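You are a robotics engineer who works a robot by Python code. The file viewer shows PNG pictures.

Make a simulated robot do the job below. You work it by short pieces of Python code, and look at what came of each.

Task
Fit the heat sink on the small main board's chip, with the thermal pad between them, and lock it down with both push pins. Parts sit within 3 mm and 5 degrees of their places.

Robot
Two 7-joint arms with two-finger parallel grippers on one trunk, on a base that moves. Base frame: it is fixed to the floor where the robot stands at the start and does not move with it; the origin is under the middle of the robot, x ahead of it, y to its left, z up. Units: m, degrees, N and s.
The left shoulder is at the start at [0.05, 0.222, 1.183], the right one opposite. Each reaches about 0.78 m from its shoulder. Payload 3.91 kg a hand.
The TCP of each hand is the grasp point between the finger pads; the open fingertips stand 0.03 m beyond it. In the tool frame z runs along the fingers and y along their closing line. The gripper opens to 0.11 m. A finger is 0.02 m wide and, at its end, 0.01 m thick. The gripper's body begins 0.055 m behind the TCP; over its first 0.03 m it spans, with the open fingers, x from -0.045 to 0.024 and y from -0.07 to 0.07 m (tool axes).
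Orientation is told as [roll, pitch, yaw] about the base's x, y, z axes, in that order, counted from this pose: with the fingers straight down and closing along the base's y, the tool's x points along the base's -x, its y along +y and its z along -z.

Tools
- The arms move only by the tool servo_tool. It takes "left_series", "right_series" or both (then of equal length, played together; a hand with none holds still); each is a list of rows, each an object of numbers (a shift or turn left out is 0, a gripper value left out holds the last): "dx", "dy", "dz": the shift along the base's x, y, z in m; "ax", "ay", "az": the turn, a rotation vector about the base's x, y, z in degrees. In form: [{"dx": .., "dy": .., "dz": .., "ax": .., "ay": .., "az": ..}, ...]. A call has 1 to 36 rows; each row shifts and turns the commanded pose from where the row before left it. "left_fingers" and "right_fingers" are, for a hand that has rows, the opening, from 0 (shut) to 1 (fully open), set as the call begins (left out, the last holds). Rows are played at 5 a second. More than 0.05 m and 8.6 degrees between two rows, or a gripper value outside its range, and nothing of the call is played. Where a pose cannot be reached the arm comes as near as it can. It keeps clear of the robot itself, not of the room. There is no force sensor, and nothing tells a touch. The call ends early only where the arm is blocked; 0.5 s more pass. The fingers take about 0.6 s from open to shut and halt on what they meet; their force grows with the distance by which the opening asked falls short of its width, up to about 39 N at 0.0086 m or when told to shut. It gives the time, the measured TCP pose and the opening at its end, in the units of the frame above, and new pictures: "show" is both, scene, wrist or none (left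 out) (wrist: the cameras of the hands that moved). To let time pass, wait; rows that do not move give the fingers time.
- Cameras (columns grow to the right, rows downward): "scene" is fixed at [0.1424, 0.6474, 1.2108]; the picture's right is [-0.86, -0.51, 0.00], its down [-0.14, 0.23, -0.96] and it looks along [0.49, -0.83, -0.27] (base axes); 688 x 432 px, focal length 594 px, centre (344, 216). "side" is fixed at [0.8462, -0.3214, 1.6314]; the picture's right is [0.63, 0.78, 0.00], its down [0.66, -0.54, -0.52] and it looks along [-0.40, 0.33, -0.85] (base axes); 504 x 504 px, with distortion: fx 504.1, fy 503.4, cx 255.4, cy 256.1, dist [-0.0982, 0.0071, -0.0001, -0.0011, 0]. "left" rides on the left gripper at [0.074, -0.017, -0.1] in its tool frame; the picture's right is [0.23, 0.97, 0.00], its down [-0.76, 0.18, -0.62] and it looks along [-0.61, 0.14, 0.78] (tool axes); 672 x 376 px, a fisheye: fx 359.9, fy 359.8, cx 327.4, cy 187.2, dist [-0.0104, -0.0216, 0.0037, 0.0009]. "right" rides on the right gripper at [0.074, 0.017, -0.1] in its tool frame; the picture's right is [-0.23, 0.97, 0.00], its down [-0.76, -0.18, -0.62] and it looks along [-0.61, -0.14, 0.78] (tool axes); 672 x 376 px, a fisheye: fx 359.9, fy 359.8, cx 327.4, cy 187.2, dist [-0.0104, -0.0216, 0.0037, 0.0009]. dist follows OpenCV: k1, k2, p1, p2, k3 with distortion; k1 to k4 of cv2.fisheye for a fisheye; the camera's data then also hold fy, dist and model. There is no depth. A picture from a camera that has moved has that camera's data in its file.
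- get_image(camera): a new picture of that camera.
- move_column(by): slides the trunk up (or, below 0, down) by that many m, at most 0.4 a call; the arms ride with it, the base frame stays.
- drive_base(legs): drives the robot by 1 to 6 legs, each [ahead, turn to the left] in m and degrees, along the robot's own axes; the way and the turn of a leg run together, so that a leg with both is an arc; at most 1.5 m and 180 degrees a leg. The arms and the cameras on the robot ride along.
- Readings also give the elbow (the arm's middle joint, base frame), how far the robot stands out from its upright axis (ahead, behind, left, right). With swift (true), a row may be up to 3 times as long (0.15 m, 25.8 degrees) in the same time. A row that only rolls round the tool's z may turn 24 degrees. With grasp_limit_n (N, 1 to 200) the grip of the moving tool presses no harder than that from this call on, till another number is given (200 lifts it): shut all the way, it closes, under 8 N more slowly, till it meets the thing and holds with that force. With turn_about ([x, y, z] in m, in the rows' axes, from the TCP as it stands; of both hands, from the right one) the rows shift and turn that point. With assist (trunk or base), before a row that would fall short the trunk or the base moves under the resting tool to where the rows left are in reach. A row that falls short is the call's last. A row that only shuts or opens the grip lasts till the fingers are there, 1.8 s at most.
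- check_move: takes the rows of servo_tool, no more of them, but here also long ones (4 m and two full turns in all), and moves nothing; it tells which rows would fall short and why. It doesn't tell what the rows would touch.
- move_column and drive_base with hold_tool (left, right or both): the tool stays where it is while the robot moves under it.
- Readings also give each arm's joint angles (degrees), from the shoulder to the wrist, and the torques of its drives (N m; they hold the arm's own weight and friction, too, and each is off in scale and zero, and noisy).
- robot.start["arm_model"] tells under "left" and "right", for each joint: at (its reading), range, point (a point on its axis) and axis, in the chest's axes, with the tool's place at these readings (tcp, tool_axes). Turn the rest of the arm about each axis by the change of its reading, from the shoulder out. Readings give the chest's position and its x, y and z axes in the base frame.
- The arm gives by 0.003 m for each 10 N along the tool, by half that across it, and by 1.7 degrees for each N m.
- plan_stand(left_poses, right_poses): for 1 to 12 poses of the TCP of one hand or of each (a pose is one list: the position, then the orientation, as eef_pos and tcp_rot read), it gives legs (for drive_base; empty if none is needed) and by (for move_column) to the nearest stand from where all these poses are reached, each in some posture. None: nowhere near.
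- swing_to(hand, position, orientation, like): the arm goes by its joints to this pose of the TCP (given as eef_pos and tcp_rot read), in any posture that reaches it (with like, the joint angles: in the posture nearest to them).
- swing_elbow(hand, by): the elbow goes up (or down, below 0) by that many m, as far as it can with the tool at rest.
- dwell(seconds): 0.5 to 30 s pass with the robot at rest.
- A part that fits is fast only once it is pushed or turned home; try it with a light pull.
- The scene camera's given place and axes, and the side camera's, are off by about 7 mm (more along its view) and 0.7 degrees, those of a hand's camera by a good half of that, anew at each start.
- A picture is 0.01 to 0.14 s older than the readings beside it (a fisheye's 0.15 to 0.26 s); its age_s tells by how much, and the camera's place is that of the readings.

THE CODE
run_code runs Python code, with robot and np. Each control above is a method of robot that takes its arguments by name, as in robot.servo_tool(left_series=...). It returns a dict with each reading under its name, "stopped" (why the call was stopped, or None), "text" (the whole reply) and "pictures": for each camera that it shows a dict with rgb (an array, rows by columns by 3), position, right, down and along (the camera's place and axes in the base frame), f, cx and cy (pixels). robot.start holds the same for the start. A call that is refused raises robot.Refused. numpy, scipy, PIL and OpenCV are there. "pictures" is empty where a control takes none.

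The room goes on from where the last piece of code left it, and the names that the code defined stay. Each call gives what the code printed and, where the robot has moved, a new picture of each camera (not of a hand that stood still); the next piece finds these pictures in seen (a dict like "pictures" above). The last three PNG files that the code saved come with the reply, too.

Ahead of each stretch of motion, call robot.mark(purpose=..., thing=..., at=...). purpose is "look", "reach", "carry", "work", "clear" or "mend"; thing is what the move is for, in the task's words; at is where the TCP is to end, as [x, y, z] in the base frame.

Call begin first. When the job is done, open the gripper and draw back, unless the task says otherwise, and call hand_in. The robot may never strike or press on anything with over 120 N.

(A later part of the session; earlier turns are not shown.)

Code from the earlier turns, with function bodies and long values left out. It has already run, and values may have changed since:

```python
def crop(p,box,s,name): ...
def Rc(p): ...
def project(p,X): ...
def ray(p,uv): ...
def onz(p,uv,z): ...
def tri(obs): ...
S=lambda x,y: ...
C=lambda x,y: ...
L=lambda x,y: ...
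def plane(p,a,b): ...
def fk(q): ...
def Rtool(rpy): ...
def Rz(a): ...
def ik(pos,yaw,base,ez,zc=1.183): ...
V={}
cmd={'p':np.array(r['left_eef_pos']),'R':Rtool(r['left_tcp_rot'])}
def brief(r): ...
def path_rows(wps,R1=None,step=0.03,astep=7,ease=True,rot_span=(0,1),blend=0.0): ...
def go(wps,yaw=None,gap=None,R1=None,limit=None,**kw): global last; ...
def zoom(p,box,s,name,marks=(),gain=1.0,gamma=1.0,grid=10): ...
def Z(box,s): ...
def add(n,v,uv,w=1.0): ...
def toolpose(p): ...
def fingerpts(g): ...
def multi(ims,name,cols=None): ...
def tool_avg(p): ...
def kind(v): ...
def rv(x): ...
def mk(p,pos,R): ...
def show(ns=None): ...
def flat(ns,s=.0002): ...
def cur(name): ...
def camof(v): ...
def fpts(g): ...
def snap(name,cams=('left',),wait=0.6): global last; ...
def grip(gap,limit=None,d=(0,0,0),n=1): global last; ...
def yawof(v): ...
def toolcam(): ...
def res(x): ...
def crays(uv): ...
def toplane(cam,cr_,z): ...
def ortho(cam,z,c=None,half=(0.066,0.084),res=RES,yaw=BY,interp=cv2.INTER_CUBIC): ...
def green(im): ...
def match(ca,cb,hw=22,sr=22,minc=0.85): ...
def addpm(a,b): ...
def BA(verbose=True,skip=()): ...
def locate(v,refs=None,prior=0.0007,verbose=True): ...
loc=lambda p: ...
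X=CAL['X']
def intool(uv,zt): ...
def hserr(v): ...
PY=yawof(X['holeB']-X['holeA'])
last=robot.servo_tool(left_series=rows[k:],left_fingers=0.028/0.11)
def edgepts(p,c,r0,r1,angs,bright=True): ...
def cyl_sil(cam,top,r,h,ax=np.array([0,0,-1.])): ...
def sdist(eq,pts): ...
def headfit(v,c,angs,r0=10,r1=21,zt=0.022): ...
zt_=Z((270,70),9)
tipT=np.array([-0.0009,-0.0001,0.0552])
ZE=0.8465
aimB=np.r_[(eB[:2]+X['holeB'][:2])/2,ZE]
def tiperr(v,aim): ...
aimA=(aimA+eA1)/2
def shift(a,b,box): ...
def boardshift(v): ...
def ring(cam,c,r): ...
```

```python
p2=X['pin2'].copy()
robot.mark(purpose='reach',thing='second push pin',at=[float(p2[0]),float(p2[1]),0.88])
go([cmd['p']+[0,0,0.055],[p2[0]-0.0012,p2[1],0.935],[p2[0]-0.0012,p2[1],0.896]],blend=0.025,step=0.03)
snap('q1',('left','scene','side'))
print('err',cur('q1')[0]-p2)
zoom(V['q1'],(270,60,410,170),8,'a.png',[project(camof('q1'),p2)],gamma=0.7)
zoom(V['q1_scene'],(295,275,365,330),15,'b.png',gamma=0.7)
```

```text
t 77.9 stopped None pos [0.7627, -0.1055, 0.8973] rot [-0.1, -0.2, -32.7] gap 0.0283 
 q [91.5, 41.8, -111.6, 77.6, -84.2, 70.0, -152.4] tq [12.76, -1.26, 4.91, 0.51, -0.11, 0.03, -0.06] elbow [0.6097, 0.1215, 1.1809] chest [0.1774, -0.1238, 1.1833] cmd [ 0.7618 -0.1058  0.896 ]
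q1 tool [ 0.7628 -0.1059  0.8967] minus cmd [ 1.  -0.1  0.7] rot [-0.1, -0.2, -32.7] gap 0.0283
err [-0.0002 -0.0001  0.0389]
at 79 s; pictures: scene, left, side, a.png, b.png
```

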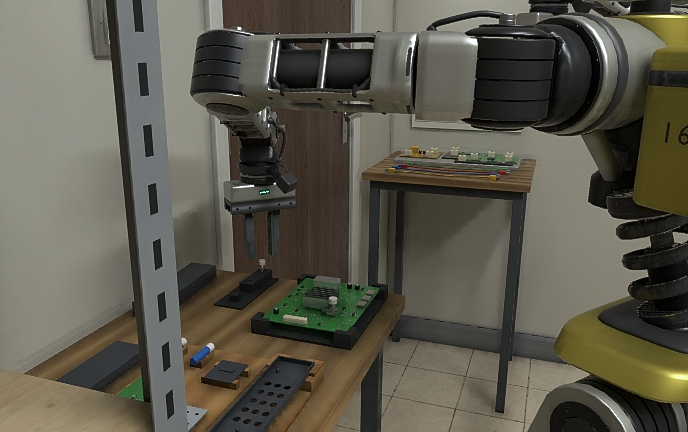

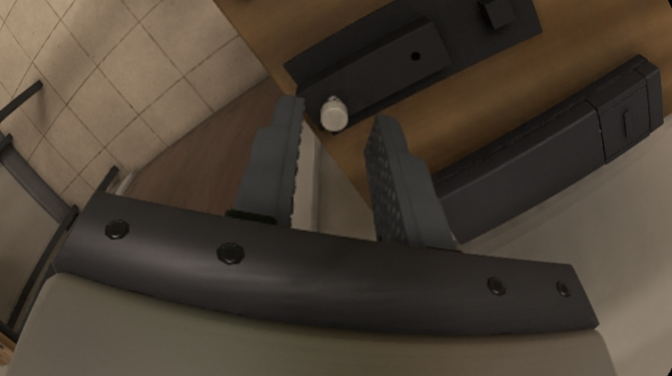

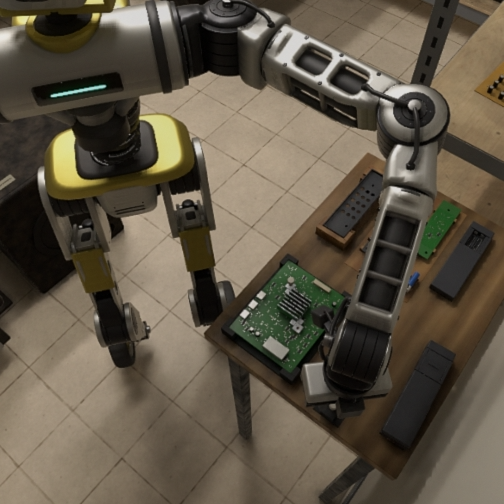

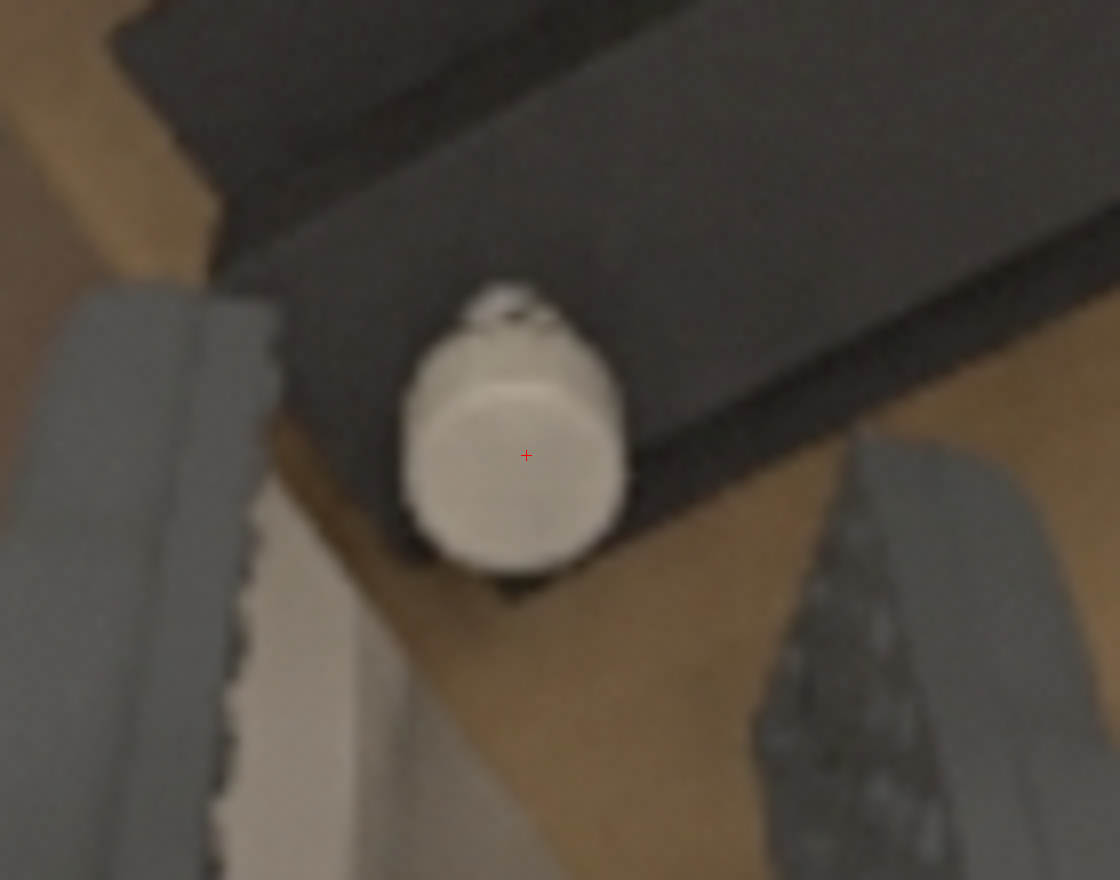

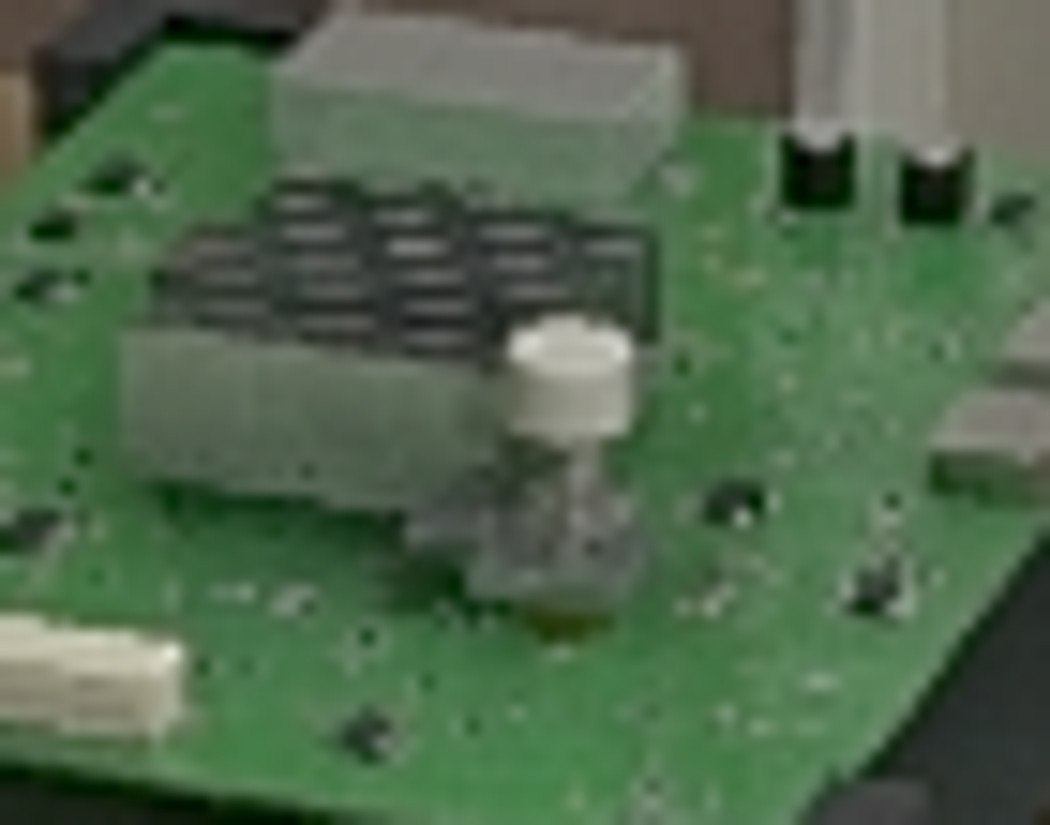

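```python
t,R=cur('q1')
h=headfit('q1',Z((270,60),8)(515,455),[a for a in range(0,360,10) if not 235<a<305],zt=t[2]-p2[2],r1=19)
d=R@[h[0],h[1],0]; print(d)
go(cmd['p']+[d[0]*.7,d[1]*.7,-0.0175],step=0.009)
snap('q2')
h=headfit('q2',Z((270,80),9)(585,470),[a for a in range(0,360,10) if not 235<a<305],zt=cur('q2')[0][2]-p2[2],r0=9)
zoom(V['q2'],(270,80,410,180),9,'a.png',gamma=0.7)
if abs(h[1])<0.0012 and abs(h[0])<0.003:
    grip(0,limit=36,n=5)
    if 0.008<last['left_finger_gap']<0.0135:
        robot.mark(purpose='carry',thing='second push pin',at=[float(aimB[0]),float(aimB[1]),0.903])
        go(cmd['p']+[0,0,0.036],step=0.011)
        snap('q4',('left','scene'))
        zoom(V['q4'],(270,70,410,170),9,'b.png',[project(toolcam(),tipT)],gamma=0.7)
        zoom(V['q4_scene'],(230,220,295,285),15,'c.png',gamma=0.7)
```

```text
q1 head in tool mm [-1.325  -0.0636  7.1646] 0.0765181000374852
[ 0.0011 -0.0008  0.    ]
t 79.6 stopped None pos [0.7648, -0.1047, 0.8788] rot [-0.1, -0.1, -32.6] gap 0.0283 
 q [89.3, 40.9, -111.8, 75.8, -84.8, 68.2, -153.0] tq [12.52, -0.06, 4.17, 0.64, 0.02, -0.1, -0.02] elbow [0.6103, 0.1196, 1.173] chest [0.1773, -0.1238, 1.1833] cmd [ 0.7626 -0.1063  0.8785]
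q2 tool [ 0.7639 -0.1058  0.8786] minus cmd [1.4 0.5 0.1] rot [-0.1, -0.1, -32.6] gap 0.0283
q2 head in tool mm [ 0.17   -1.2432  6.541 ] 0.27972567928146536
at 80 s; pictures: scene, left, side, a.png
```

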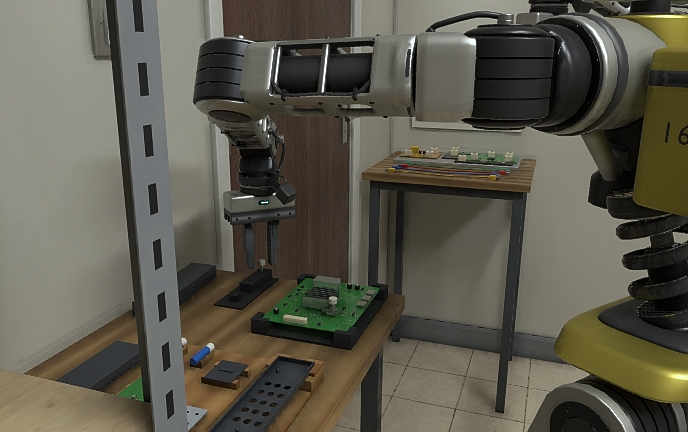

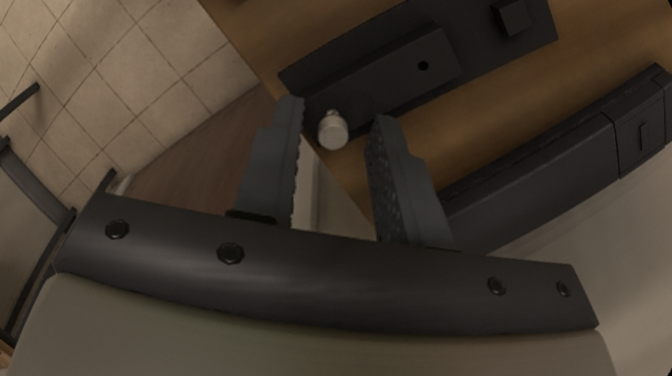

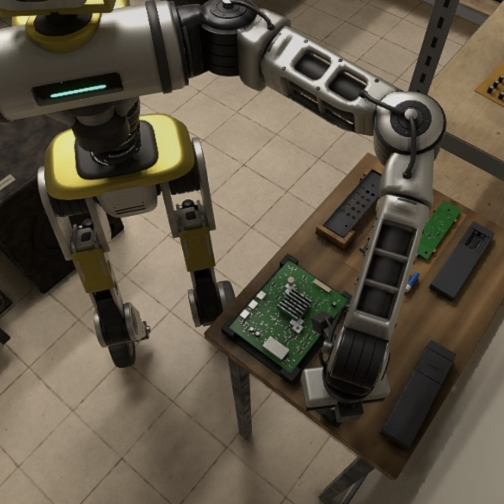

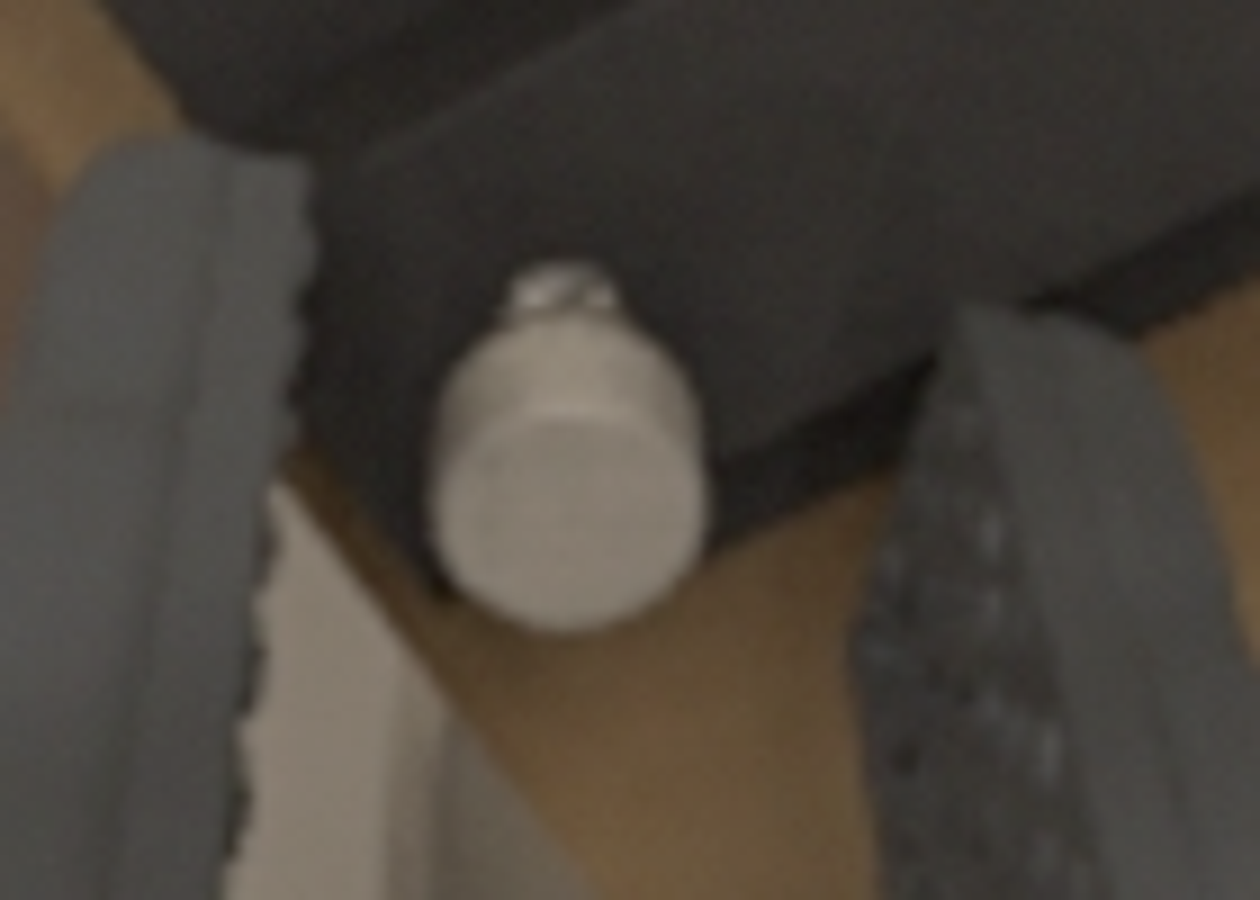

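```python
grip(0,limit=36,d=(-0.0004,-0.0005,0),n=5)
if 0.008<last['left_finger_gap']<0.0135:
    robot.mark(purpose='carry',thing='second push pin',at=[float(aimB[0]),float(aimB[1]),0.903])
    go(cmd['p']+[0,0,0.036],step=0.011)
    snap('q4',('left','scene'))
    multi([zoom(V[k],(305,85,370,160),11,None,[project(toolcam(),tipT)],gamma=0.7) for k in ('p4','q4')],'b.png')
    zoom(V['q4_scene'],(230,220,295,285),15,'c.png',gamma=0.7)
```

```text
t 81.5 stopped None pos [0.7629, -0.1048, 0.8798] rot [-0.1, -0.1, -32.6] gap 0.0105 
 q [89.5, 41.0, -111.7, 76.1, -84.8, 68.3, -152.8] tq [13.01, -0.88, 4.23, -0.09, 0.0, 0.14, -0.05] elbow [0.6117, 0.1162, 1.1763] chest [0.1773, -0.1238, 1.1833] cmd [ 0.7622 -0.1068  0.8785]
t 82.8 stopped None pos [0.763, -0.1065, 0.9169] rot [-0.1, -0.1, -32.7] gap 0.0105 
 q [93.2, 42.4, -110.3, 78.5, -83.7, 72.6, -152.4] tq [13.31, -0.82, 4.53, -0.08, 0.09, 0.18, -0.05] elbow [0.6116, 0.1211, 1.1915] chest [0.1773, -0.1238, 1.1833] cmd [ 0.7622 -0.1068  0.9145]
q4 tool [ 0.7633 -0.1067  0.9165] minus cmd [1.1 0.2 2. ] rot [-0.2, -0.1, -32.7] gap 0.0105
at 83 s; pictures: scene, left, side, b.png, c.png
```

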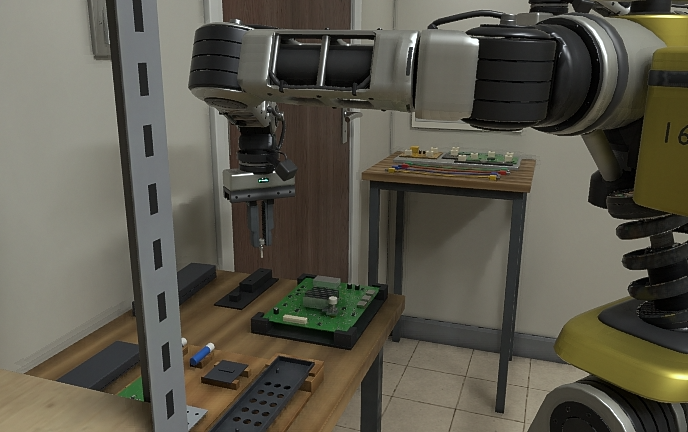

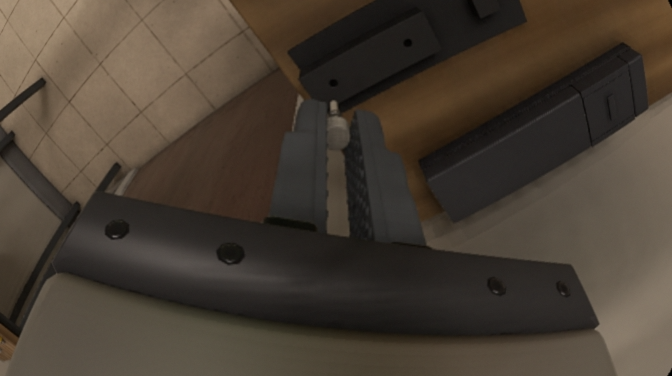

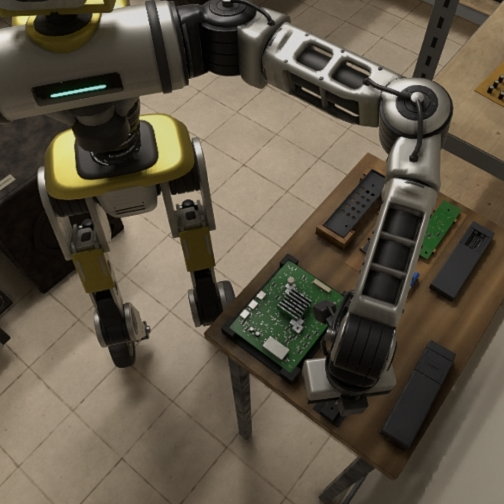

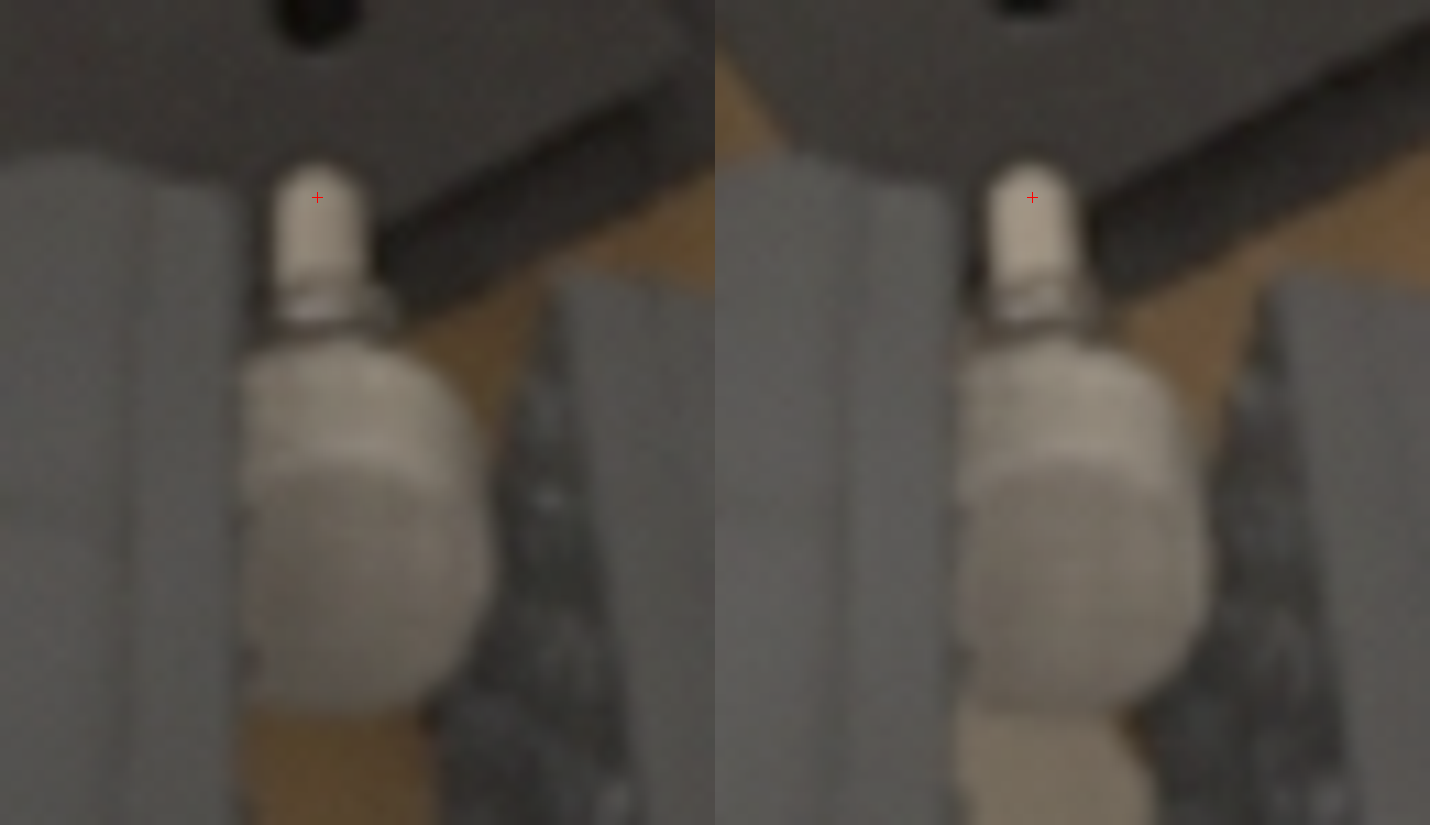

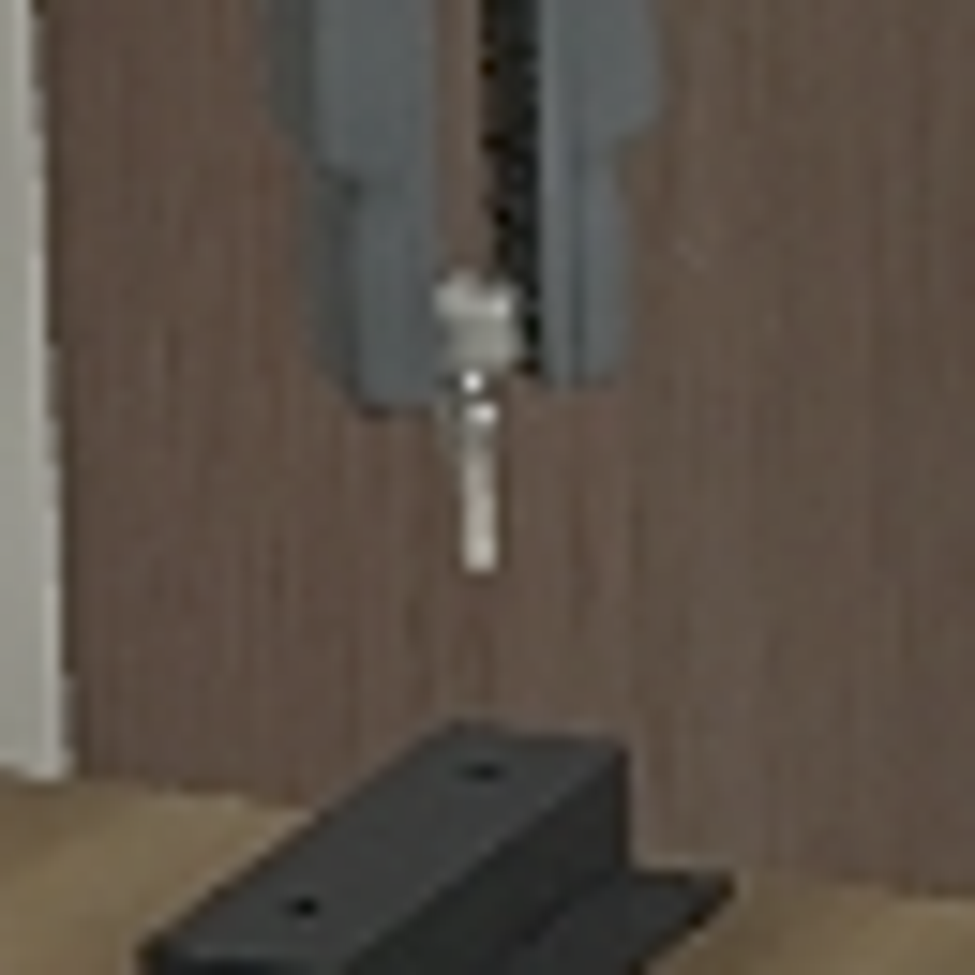

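```python
t,R=cur('q4'); tp,er=tri([(camof('q4'),zt_(575,298)),(camof('q4_scene'),Z((230,220),15)(480,567))]); print(R.T@(tp-t),er)
tipT=np.array([-0.0008,-0.0001,0.0549])
tg=aimB-Rtool([0,0,PY])@tipT+[-0.0009,0.0005,0]+[-0.001,0,-0.0014]
go([cmd['p']+[0,0,0.022],tg+[0,0,0.036],tg+[0,0,0.009]],blend=0.018,step=0.022)
snap('c1',('left','scene','side')); t,R=locate('c1',prior=0.002)
e=tiperr('c1',aimB)
zoom(V['c1'],(295,60,385,150),11,'a.png',[project(camof('c1'),aimB),project(toolcam(),tipT)],gamma=0.7)
zoom(V['c1_scene'],(280,255,350,320),14,'b.png',gamma=0.7)
```

```text
[-0.0009 -0.0001  0.055 ] [array([-0., -0.]), array([ 0., -0.])]
t 86.3 stopped None pos [0.6272, -0.0586, 0.9084] rot [-0.2, -0.1, -32.7] gap 0.0105 
 q [97.6, 59.7, -116.6, 117.1, -95.9, 70.3, -129.5] tq [8.88, -0.73, 4.41, 1.59, -0.1, 0.06, 0.0] elbow [0.5755, 0.2038, 1.1981] chest [0.1776, -0.122, 1.1862] cmd [ 0.627  -0.0594  0.909 ]
c1 tool [ 0.6277 -0.0588  0.9087] minus cmd [ 0.6  0.6 -0.3] rot [-0.2, -0.1, -32.7] gap 0.0105
c1 n 100 med px 0.08 T [ 0.628  -0.0591  0.9095] rpy [ -0.11  -0.09 -32.65] d [ 0.4 -0.3  0.8] minus cmd [1.  0.3 0.5]
c1 tip err mm [-0.88  0.66  8.15]
at 87 s; pictures: scene, left, side, a.png, b.png
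```

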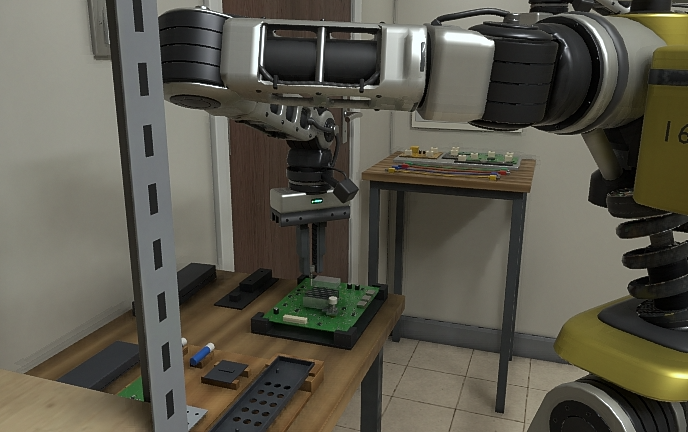

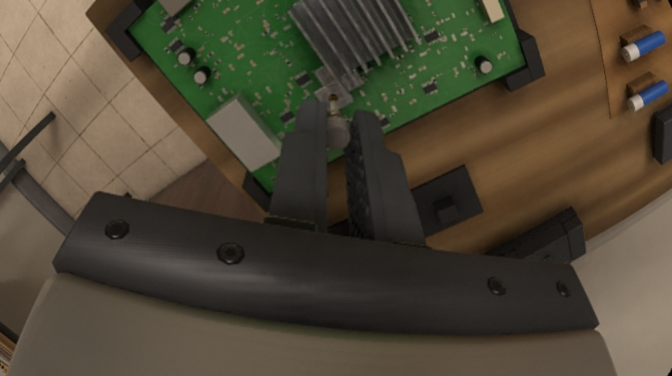

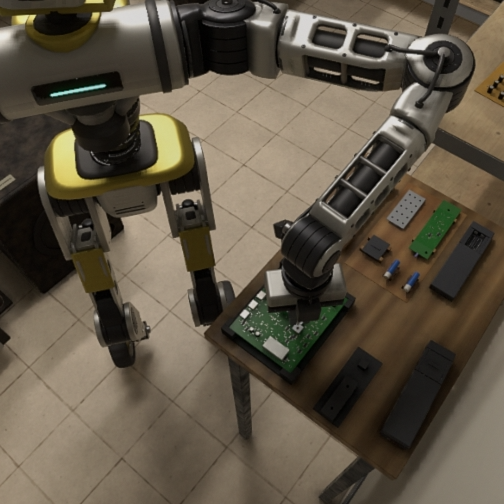

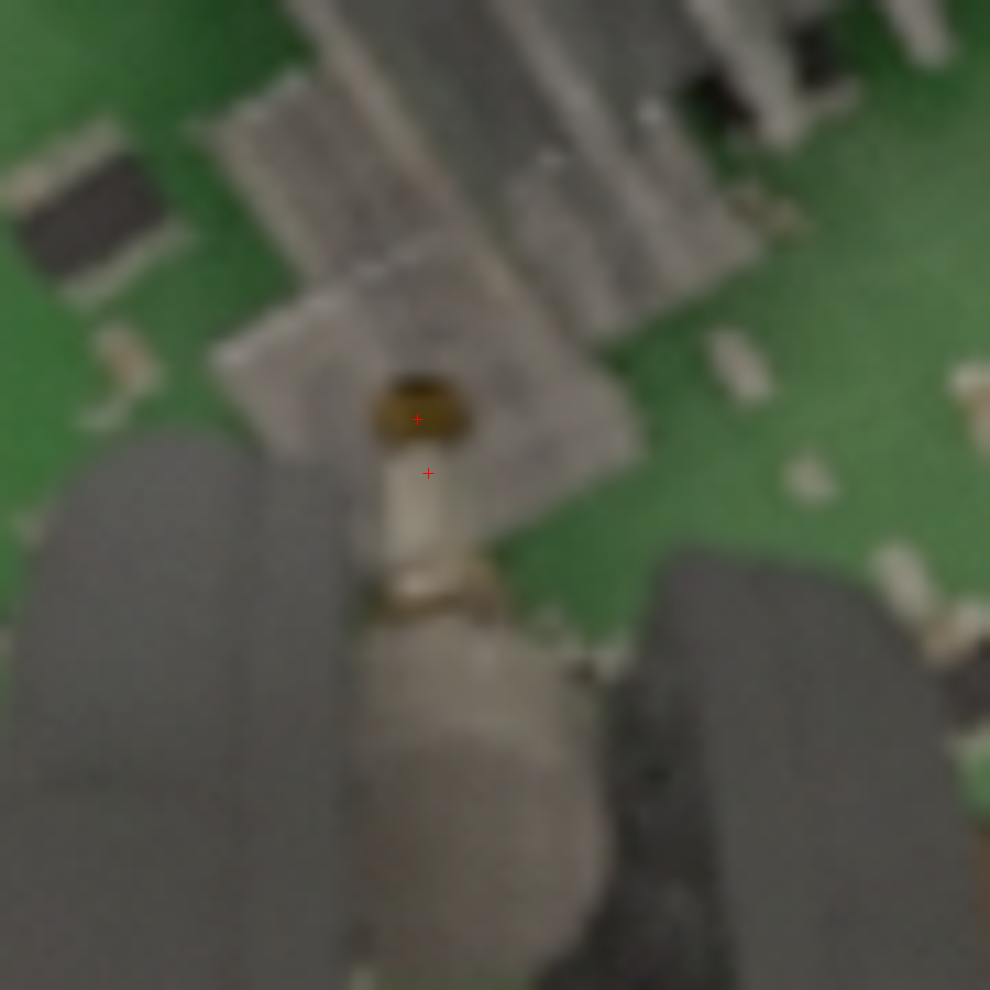

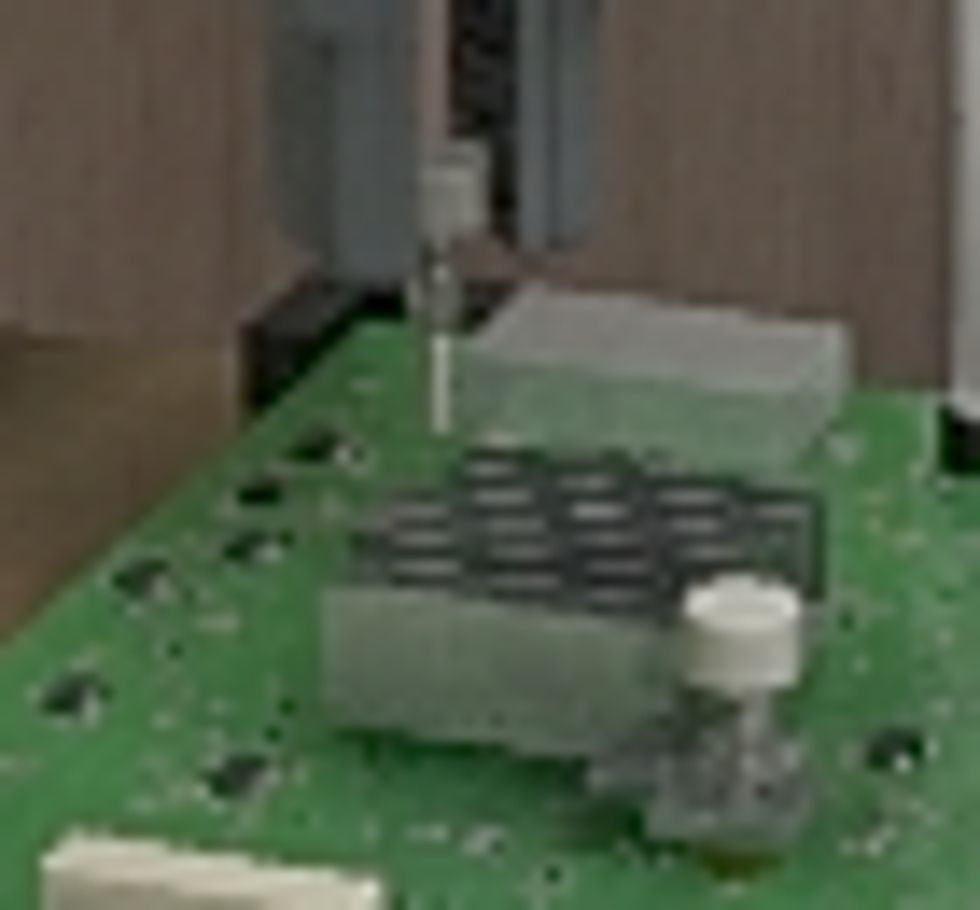

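```python
tipT=np.array([-0.0005,-0.00015,0.0543])
eB1=onz(camof('c1'),Z((295,60),11)(422,416),ZE); print((eB1-X['holeB'])*1e3,(aimB-X['holeB'])*1e3)
aimB=np.r_[(0.6*eB1[:2]+0.4*X['holeB'][:2]),ZE]
e=tiperr('c1',aimB)
go(cmd['p']+[-e[0]-0.0002,-e[1]+0.0004,-0.0078],step=0.003)
snap('c2',('left','scene')); locate('c2',prior=0.002); e=tiperr('c2',aimB)
zoom(V['c2'],(305,75,365,135),15,'a.png',[project(camof('c2'),aimB),project(toolcam(),tipT)],gamma=0.7)
```

```text
[-0.2618  0.4175  3.5808] [-0.1535  0.1815  3.5808]
c1 tip err mm [-1.16  0.72  8.75]
t 88.0 stopped None pos [0.6289, -0.0593, 0.9017] rot [-0.1, -0.1, -32.6] gap 0.0105 
 q [96.5, 59.2, -116.8, 116.3, -96.7, 69.4, -129.6] tq [9.16, -1.34, 4.4, 0.93, -0.1, 0.07, 0.02] elbow [0.5793, 0.2048, 1.1923] chest [0.1776, -0.122, 1.1862] cmd [ 0.628  -0.0597  0.9012]
c2 tool [ 0.6285 -0.0594  0.9019] minus cmd [0.5 0.3 0.7] rot [-0.1, -0.1, -32.5] gap 0.0105
c2 n 103 med px 0.09 T [ 0.6294 -0.0598  0.9018] rpy [ -0.04  -0.09 -32.64] d [ 0.9 -0.4 -0.1] minus cmd [ 1.4 -0.1  0.6]
c2 tip err mm [0.21 0.1  0.98]
at 89 s; pictures: scene, left, side, a.png
```

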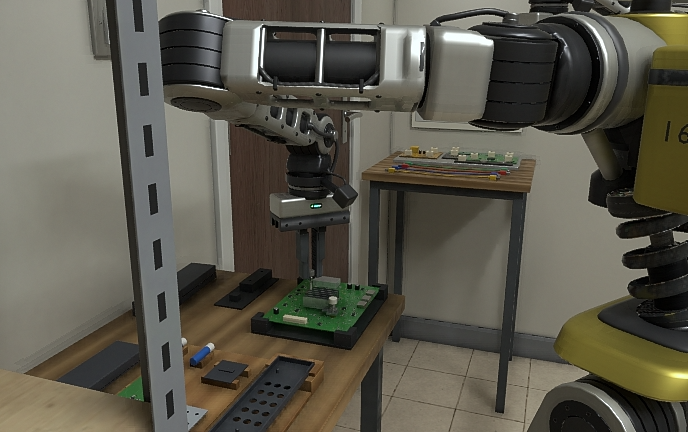

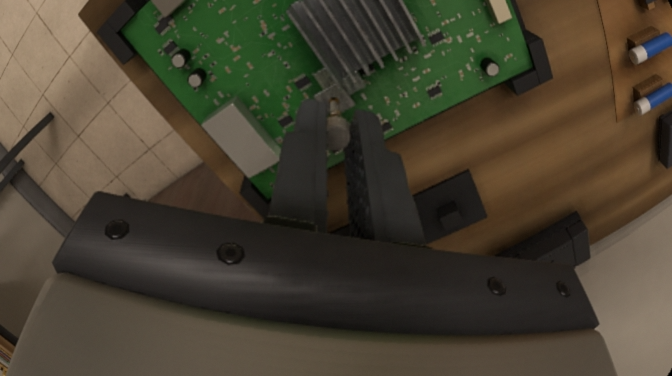

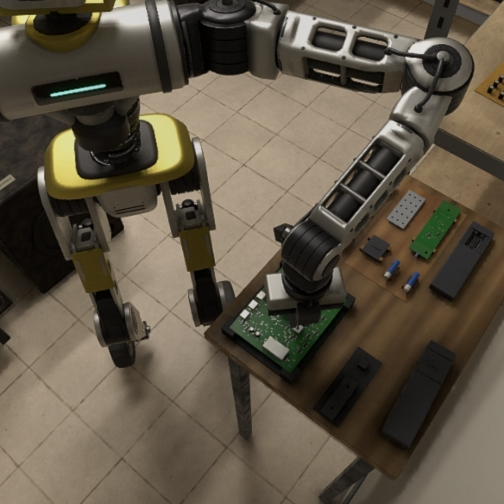

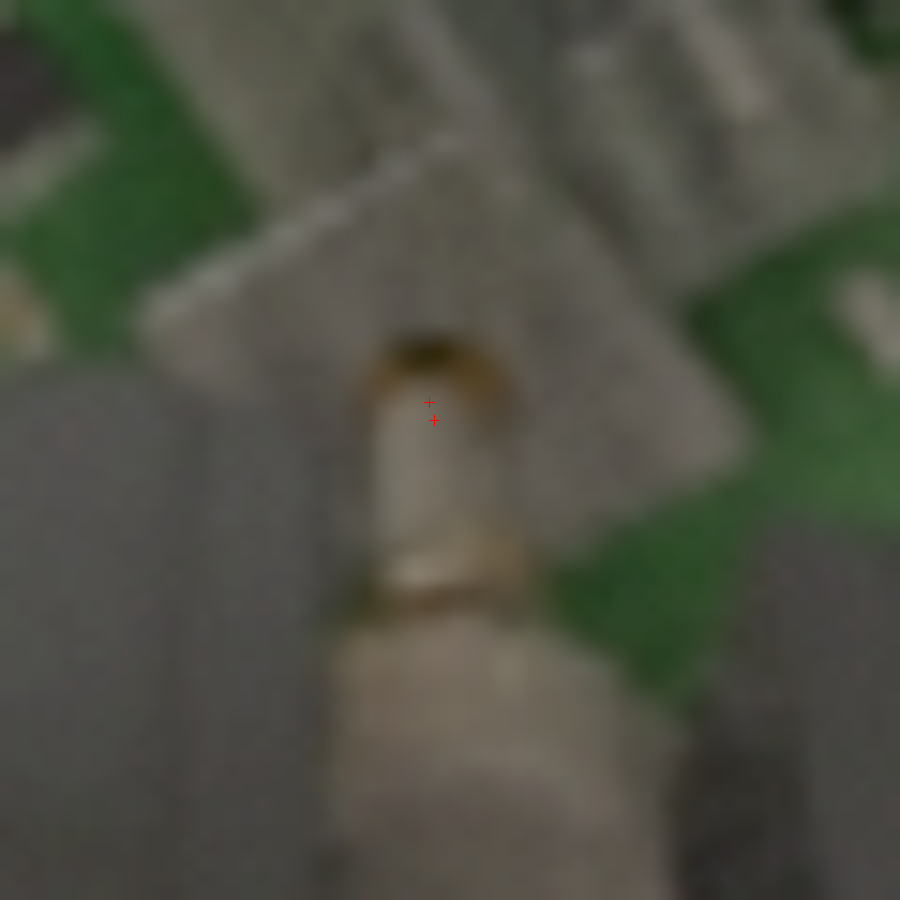

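```python
robot.mark(purpose='work',thing='second push pin',at=[0.6288,-0.0595,0.888])
PROF=[]
def probe(name):
    snap(name,wait=0); t,R=locate(name,prior=0.002,verbose=False); e=tiperr(name,aimB)
    PROF.append((name,cmd['p'][2],t[2],(t[2]-cmd['p'][2])*1e3,last['left_joint torques'])); return t[2]-cmd['p'][2]
go(cmd['p']+[-0.0001,0.0,-0.0075],step=0.002)
lag=probe('c3'); i=4
while lag<0.0036 and cmd['p'][2]>0.8835:
    go(cmd['p']+[0,0,-0.0016],step=0.002,ease=False); lag=probe('c%d'%i); i+=1
for p_ in PROF: print(p_[0],'cmd %.4f z %.4f lag %.1f'%p_[1:4],p_[4])
snap('cz',('left','scene'))
zoom(V['cz'],(295,75,385,165),11,'a.png',[project(camof('c%d'%(i-1)),aimB)],gamma=0.7)
zoom(V['cz_scene'],(280,255,350,320),14,'b.png',gamma=0.7)
```

```text
t 90.2 stopped None pos [0.6284, -0.0595, 0.8944] rot [-0.1, -0.1, -32.5] gap 0.0105 
 q [95.5, 58.9, -117.1, 115.8, -97.4, 68.5, -129.3] tq [8.31, -1.09, 4.16, 1.5, -0.04, 0.06, -0.04] elbow [0.5794, 0.2027, 1.1922] chest [0.1776, -0.122, 1.1862] cmd [ 0.6279 -0.0597  0.8937]
c3 tool [ 0.6285 -0.0595  0.8944] minus cmd [0.6 0.2 0.7] rot [-0.1, -0.1, -32.5] gap 0.0105
c3 tip err mm [-0.02 -0.13 -5.01]
t 90.7 stopped None pos [0.6287, -0.0593, 0.8938] rot [-0.1, -0.1, -32.5] gap 0.0105 
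 q [95.3, 58.8, -117.2, 115.7, -97.6, 68.3, -129.3] tq [8.26, -1.39, 4.69, 1.02, 0.0, 0.1, -0.05] elbow [0.5794, 0.2027, 1.1922] chest [0.1775, -0.122, 1.1862] cmd [ 0.6279 -0.0597  0.8921]
c4 tool [ 0.6288 -0.0602  0.8932] minus cmd [ 0.9 -0.5  1.1] rot [-0.1, -0.1, -32.5] gap 0.0105
c4 tip err mm [-0.05 -0.18 -7.03]
t 91.4 stopped None pos [0.6288, -0.0593, 0.8919] rot [-0.1, -0.1, -32.5] gap 0.0105 
 q [95.1, 58.8, -117.3, 115.7, -97.9, 68.1, -129.2] tq [8.66, -0.97, 4.14, 1.3, 0.02, 0.1, -0.12] elbow [0.5772, 0.2028, 1.1924] chest [0.1776, -0.1221, 1.1862] cmd [ 0.6279 -0.0597  0.8905]
c5 tool [ 0.6287 -0.0599  0.8908] minus cmd [ 0.8 -0.2  0.3] rot [-0.1, -0.1, -32.5] gap 0.0105
c5 tip err mm [-0.11  0.22 -8.6 ]
t 91.8 stopped None pos [0.6286, -0.059, 0.8913] rot [-0.1, -0.1, -32.5] gap 0.0105 
 q [94.9, 58.7, -117.3, 115.6, -98.0, 68.0, -129.2] tq [8.25, -2.09, 4.02, 1.0, 0.04, 0.1, -0.01] elbow [0.5786, 0.2041, 1.1904] chest [0.1776, -0.122, 1.1862] cmd [ 0.6279 -0.0597  0.8889]
c6 tool [ 0.6282 -0.0597  0.8902] minus cmd [ 0.3 -0.   1.3] rot [-0.1, -0.1, -32.5] gap 0.0105
c6 tip err mm [-0.05  0.09 -9.66]
t 92.4 stopped None pos [0.6289, -0.0588, 0.8891] rot [-0.1, -0.1, -32.5] gap 0.0105 
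 q [94.7, 58.6, -117.3, 115.4, -98.2, 67.8, -129.2] tq [8.13, -1.27, 4.2, 0.61, -0.01, 0.1, 0.03] elbow [0.5786, 0.2041, 1.1904] chest [0.1775, -0.122, 1.1862] cmd [ 0.6279 -0.0597  0.8873]
c7 tool [ 0.6289 -0.0593  0.8889] minus cmd [1.  0.4 1.6] rot [-0.1, -0.1, -32.5] gap 0.0105
c7 tip err mm [  0.     0.02 -11.29]
t 92.8 stopped None pos [0.6294, -0.0597, 0.888] rot [0.0, -0.2, -32.6] gap 0.0105 
 q [94.5, 58.5, -117.4, 115.3, -98.4, 67.7, -129.1] tq [7.86, -1.01, 3.31, 1.48, 0.16, 0.24, 0.04] elbow [0.5793, 0.2032, 1.1893] chest [0.1773, -0.1221, 1.1863] cmd [ 0.6279 -0.0597  0.8857]
c8 tool [ 0.6288 -0.0602  0.8878] minus cmd [ 0.9 -0.5  2.1] rot [0.0, -0.2, -32.6] gap 0.0105
c8 tip err mm [  0.    -0.01 -12.58]
t 93.3 stopped None pos [0.6295, -0.0597, 0.888] rot [-0.1, -0.2, -32.6] gap 0.0105 
 q [94.5, 58.6, -117.3, 115.2, -98.3, 67.5, -129.4] tq [6.05, 0.38, 2.65, 0.5, -0.15, 0.32, -0.05] elbow [0.5772, 0.2002, 1.1892] chest [0.177, -0.1226, 1.1853] cmd [ 0.6279 -0.0597  0.8841]
c9 tool [ 0.6292 -0.0598  0.8876] minus cmd [ 1.3 -0.1  3.5] rot [-0.1, -0.2, -32.6] gap 0.0105
c9 tip err mm [  0.44  -0.42 -12.97]
c3 cmd 0.8937 z 0.8958 lag 2.1 [8.31, -1.09, 4.16, 1.5, -0.04, 0.06, -0.04]
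c4 cmd 0.8921 z 0.8938 lag 1.7 [8.26, -1.39, 4.69, 1.02, 0.0, 0.1, -0.05]
c5 cmd 0.8905 z 0.8922 lag 1.7 [8.66, -0.97, 4.14, 1.3, 0.02, 0.1, -0.12]
c6 cmd 0.8889 z 0.8911 lag 2.2 [8.25, -2.09, 4.02, 1.0, 0.04, 0.1, -0.01]
c7 cmd 0.8873 z 0.8895 lag 2.2 [8.13, -1.27, 4.2, 0.61, -0.01, 0.1, 0.03]
c8 cmd 0.8857 z 0.8882 lag 2.5 [7.86, -1.01, 3.31, 1.48, 0.16, 0.24, 0.04]
c9 cmd 0.8841 z 0.8878 lag 3.7 [6.05, 0.38, 2.65, 0.5, -0.15, 0.32, -0.05]
cz tool [ 0.6292 -0.0598  0.8877] minus cmd [ 1.4 -0.1  3.6] rot [-0.2, -0.2, -32.7] gap 0.0105
at 94 s; pictures: scene, left, side, a.png, b.png
```

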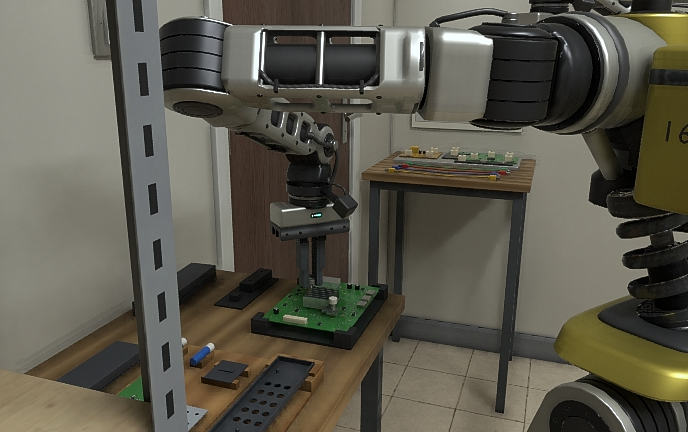

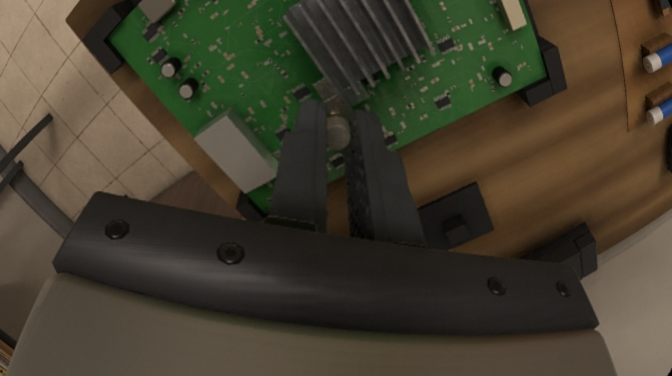

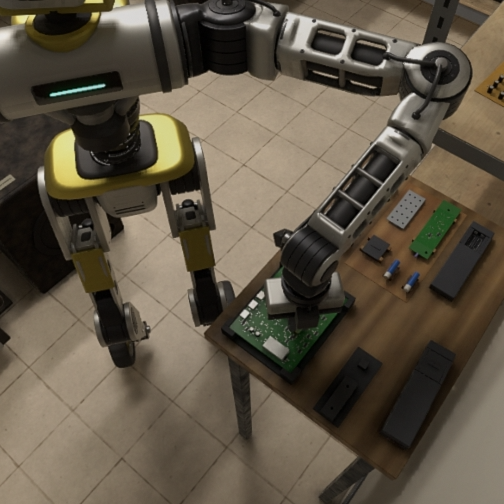

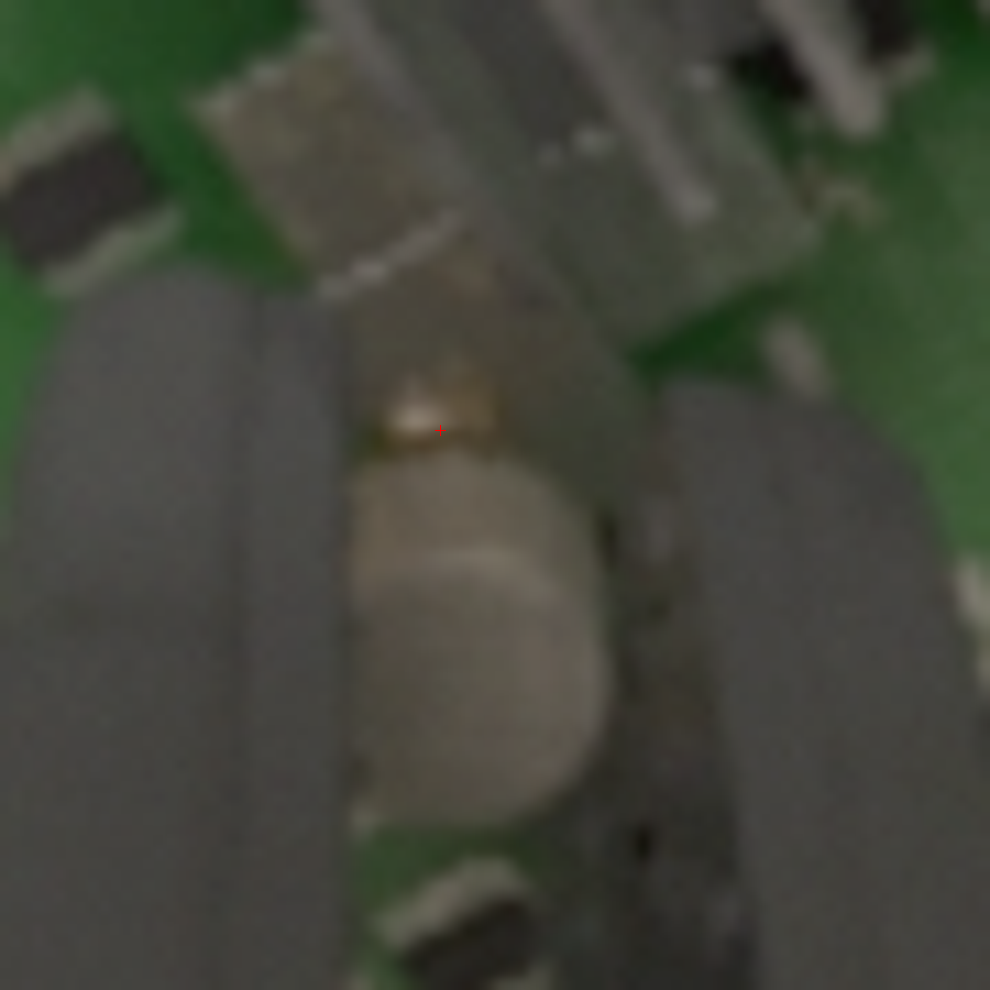

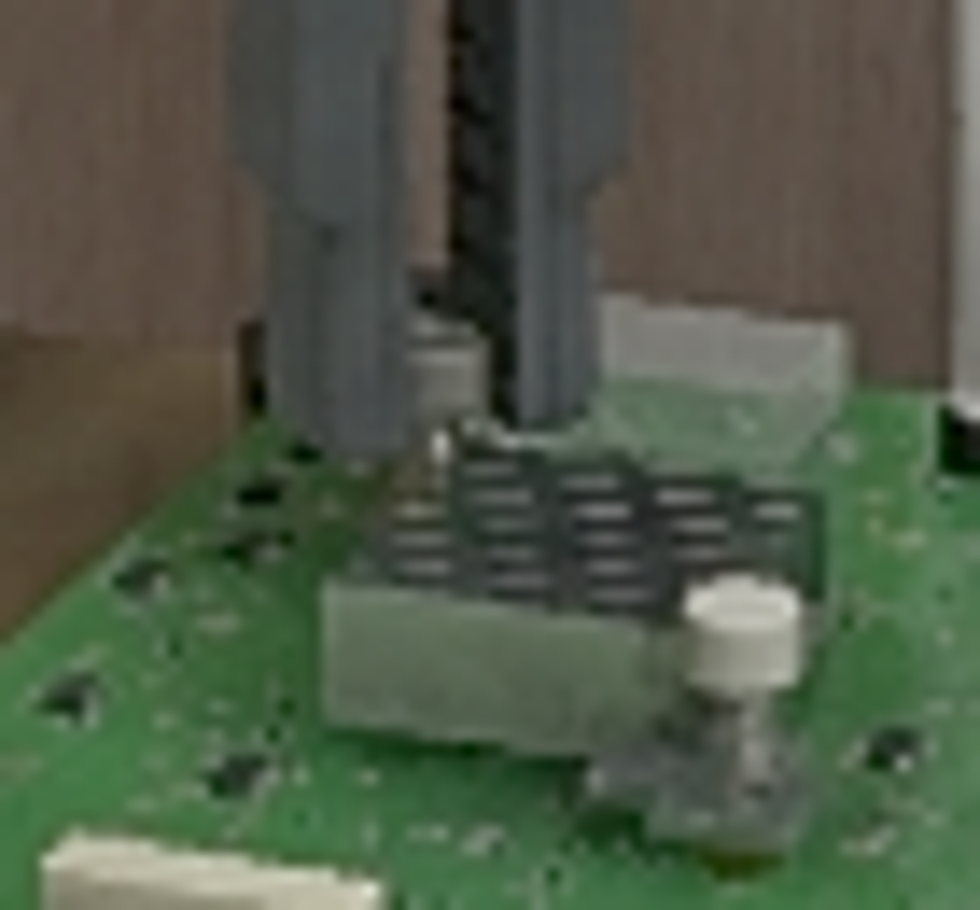

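```python
go(cmd['p']+[-0.0002,0,-0.0103],step=0.003)
snap('d1',('left','scene')); locate('d1',prior=0.002); locate('cz',prior=0.002); print(last['left_joint torques'])
def force(rd,base):
    q=np.array(rd['left_joint angles']); Rch=np.array(rd['chest axes']); J=[]
    p0=fk(q)[0]
    for i in range(7):
        dq=np.zeros(7);dq[i]=0.01;J.append((fk(q+dq)[0]-p0)/np.radians(0.01))
    Fc=np.linalg.lstsq(np.array(J),-(np.array(rd['left_joint torques'])-base),rcond=None)[0]; return Fc.round(1)
bA=np.mean([V[k]['read']['left_joint torques'] for k in('a1','a2','a3','a4','a5','a6')],0); bB=np.mean([V[k]['read']['left_joint torques'] for k in('c1','c2','c3','c4','c5','c6')],0)
for k in('a7','a8','a9','a10'): print(k,force(V[k]['read'],bA))
for k in('c7','c8','c9','cz','d1'): print(k,force(V[k]['read'],bB))
multi([zoom(V[k],(305,90,370,160),11,None,[project(camof(k),aimB)],gamma=0.7) for k in('cz','d1')],'a.png')
multi([zoom(V[k],(290,260,345,320),13,None,gamma=0.7) for k in('cz_scene','d1_scene')],'b.png')
```

```text
t 95.1 stopped None pos [0.6295, -0.06, 0.8878] rot [0.0, -0.4, -32.7] gap 0.0105 
 q [94.2, 58.4, -117.2, 115.0, -98.5, 67.5, -129.3] tq [0.98, -2.54, -0.96, -0.9, -0.58, -0.9, -0.08] elbow [0.58, 0.2012, 1.1873] chest [0.1758, -0.1236, 1.1854] cmd [ 0.6277 -0.0597  0.8738]
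d1 tool [ 0.6295 -0.06    0.8873] minus cmd [ 1.8 -0.3 13.5] rot [0.0, -0.4, -32.7] gap 0.0104
d1 n 89 med px 0.10 T [ 0.6296 -0.0605  0.8875] rpy [  0.04  -0.41 -32.73] d [ 0.  -0.5  0.2] minus cmd [ 1.9 -0.8 13.7]
cz n 90 med px 0.09 T [ 0.6296 -0.0602  0.8878] rpy [ -0.15  -0.16 -32.7 ] d [ 0.4 -0.4  0.1] minus cmd [ 1.7 -0.5  3.7]
[1.4, -1.95, -0.97, -0.62, -0.52, -0.85, -0.05]
a7 [ 1.5 -1.3  5.4]
a8 [ 0.2  0.8 15.5]
a9 [ 2.9 -1.8 -2.4]
a10 [-1.8  3.9 23.3]
c7 [-1.2 -0.4  1.6]
c8 [ 1.8 -0.9  0.6]
c9 [ 0.9 -3.6  5. ]
cz [ 0.2 -2.7  4.8]
d1 [-5.4  1.8 26. ]
at 96 s; pictures: scene, side, a.png, b.png
```

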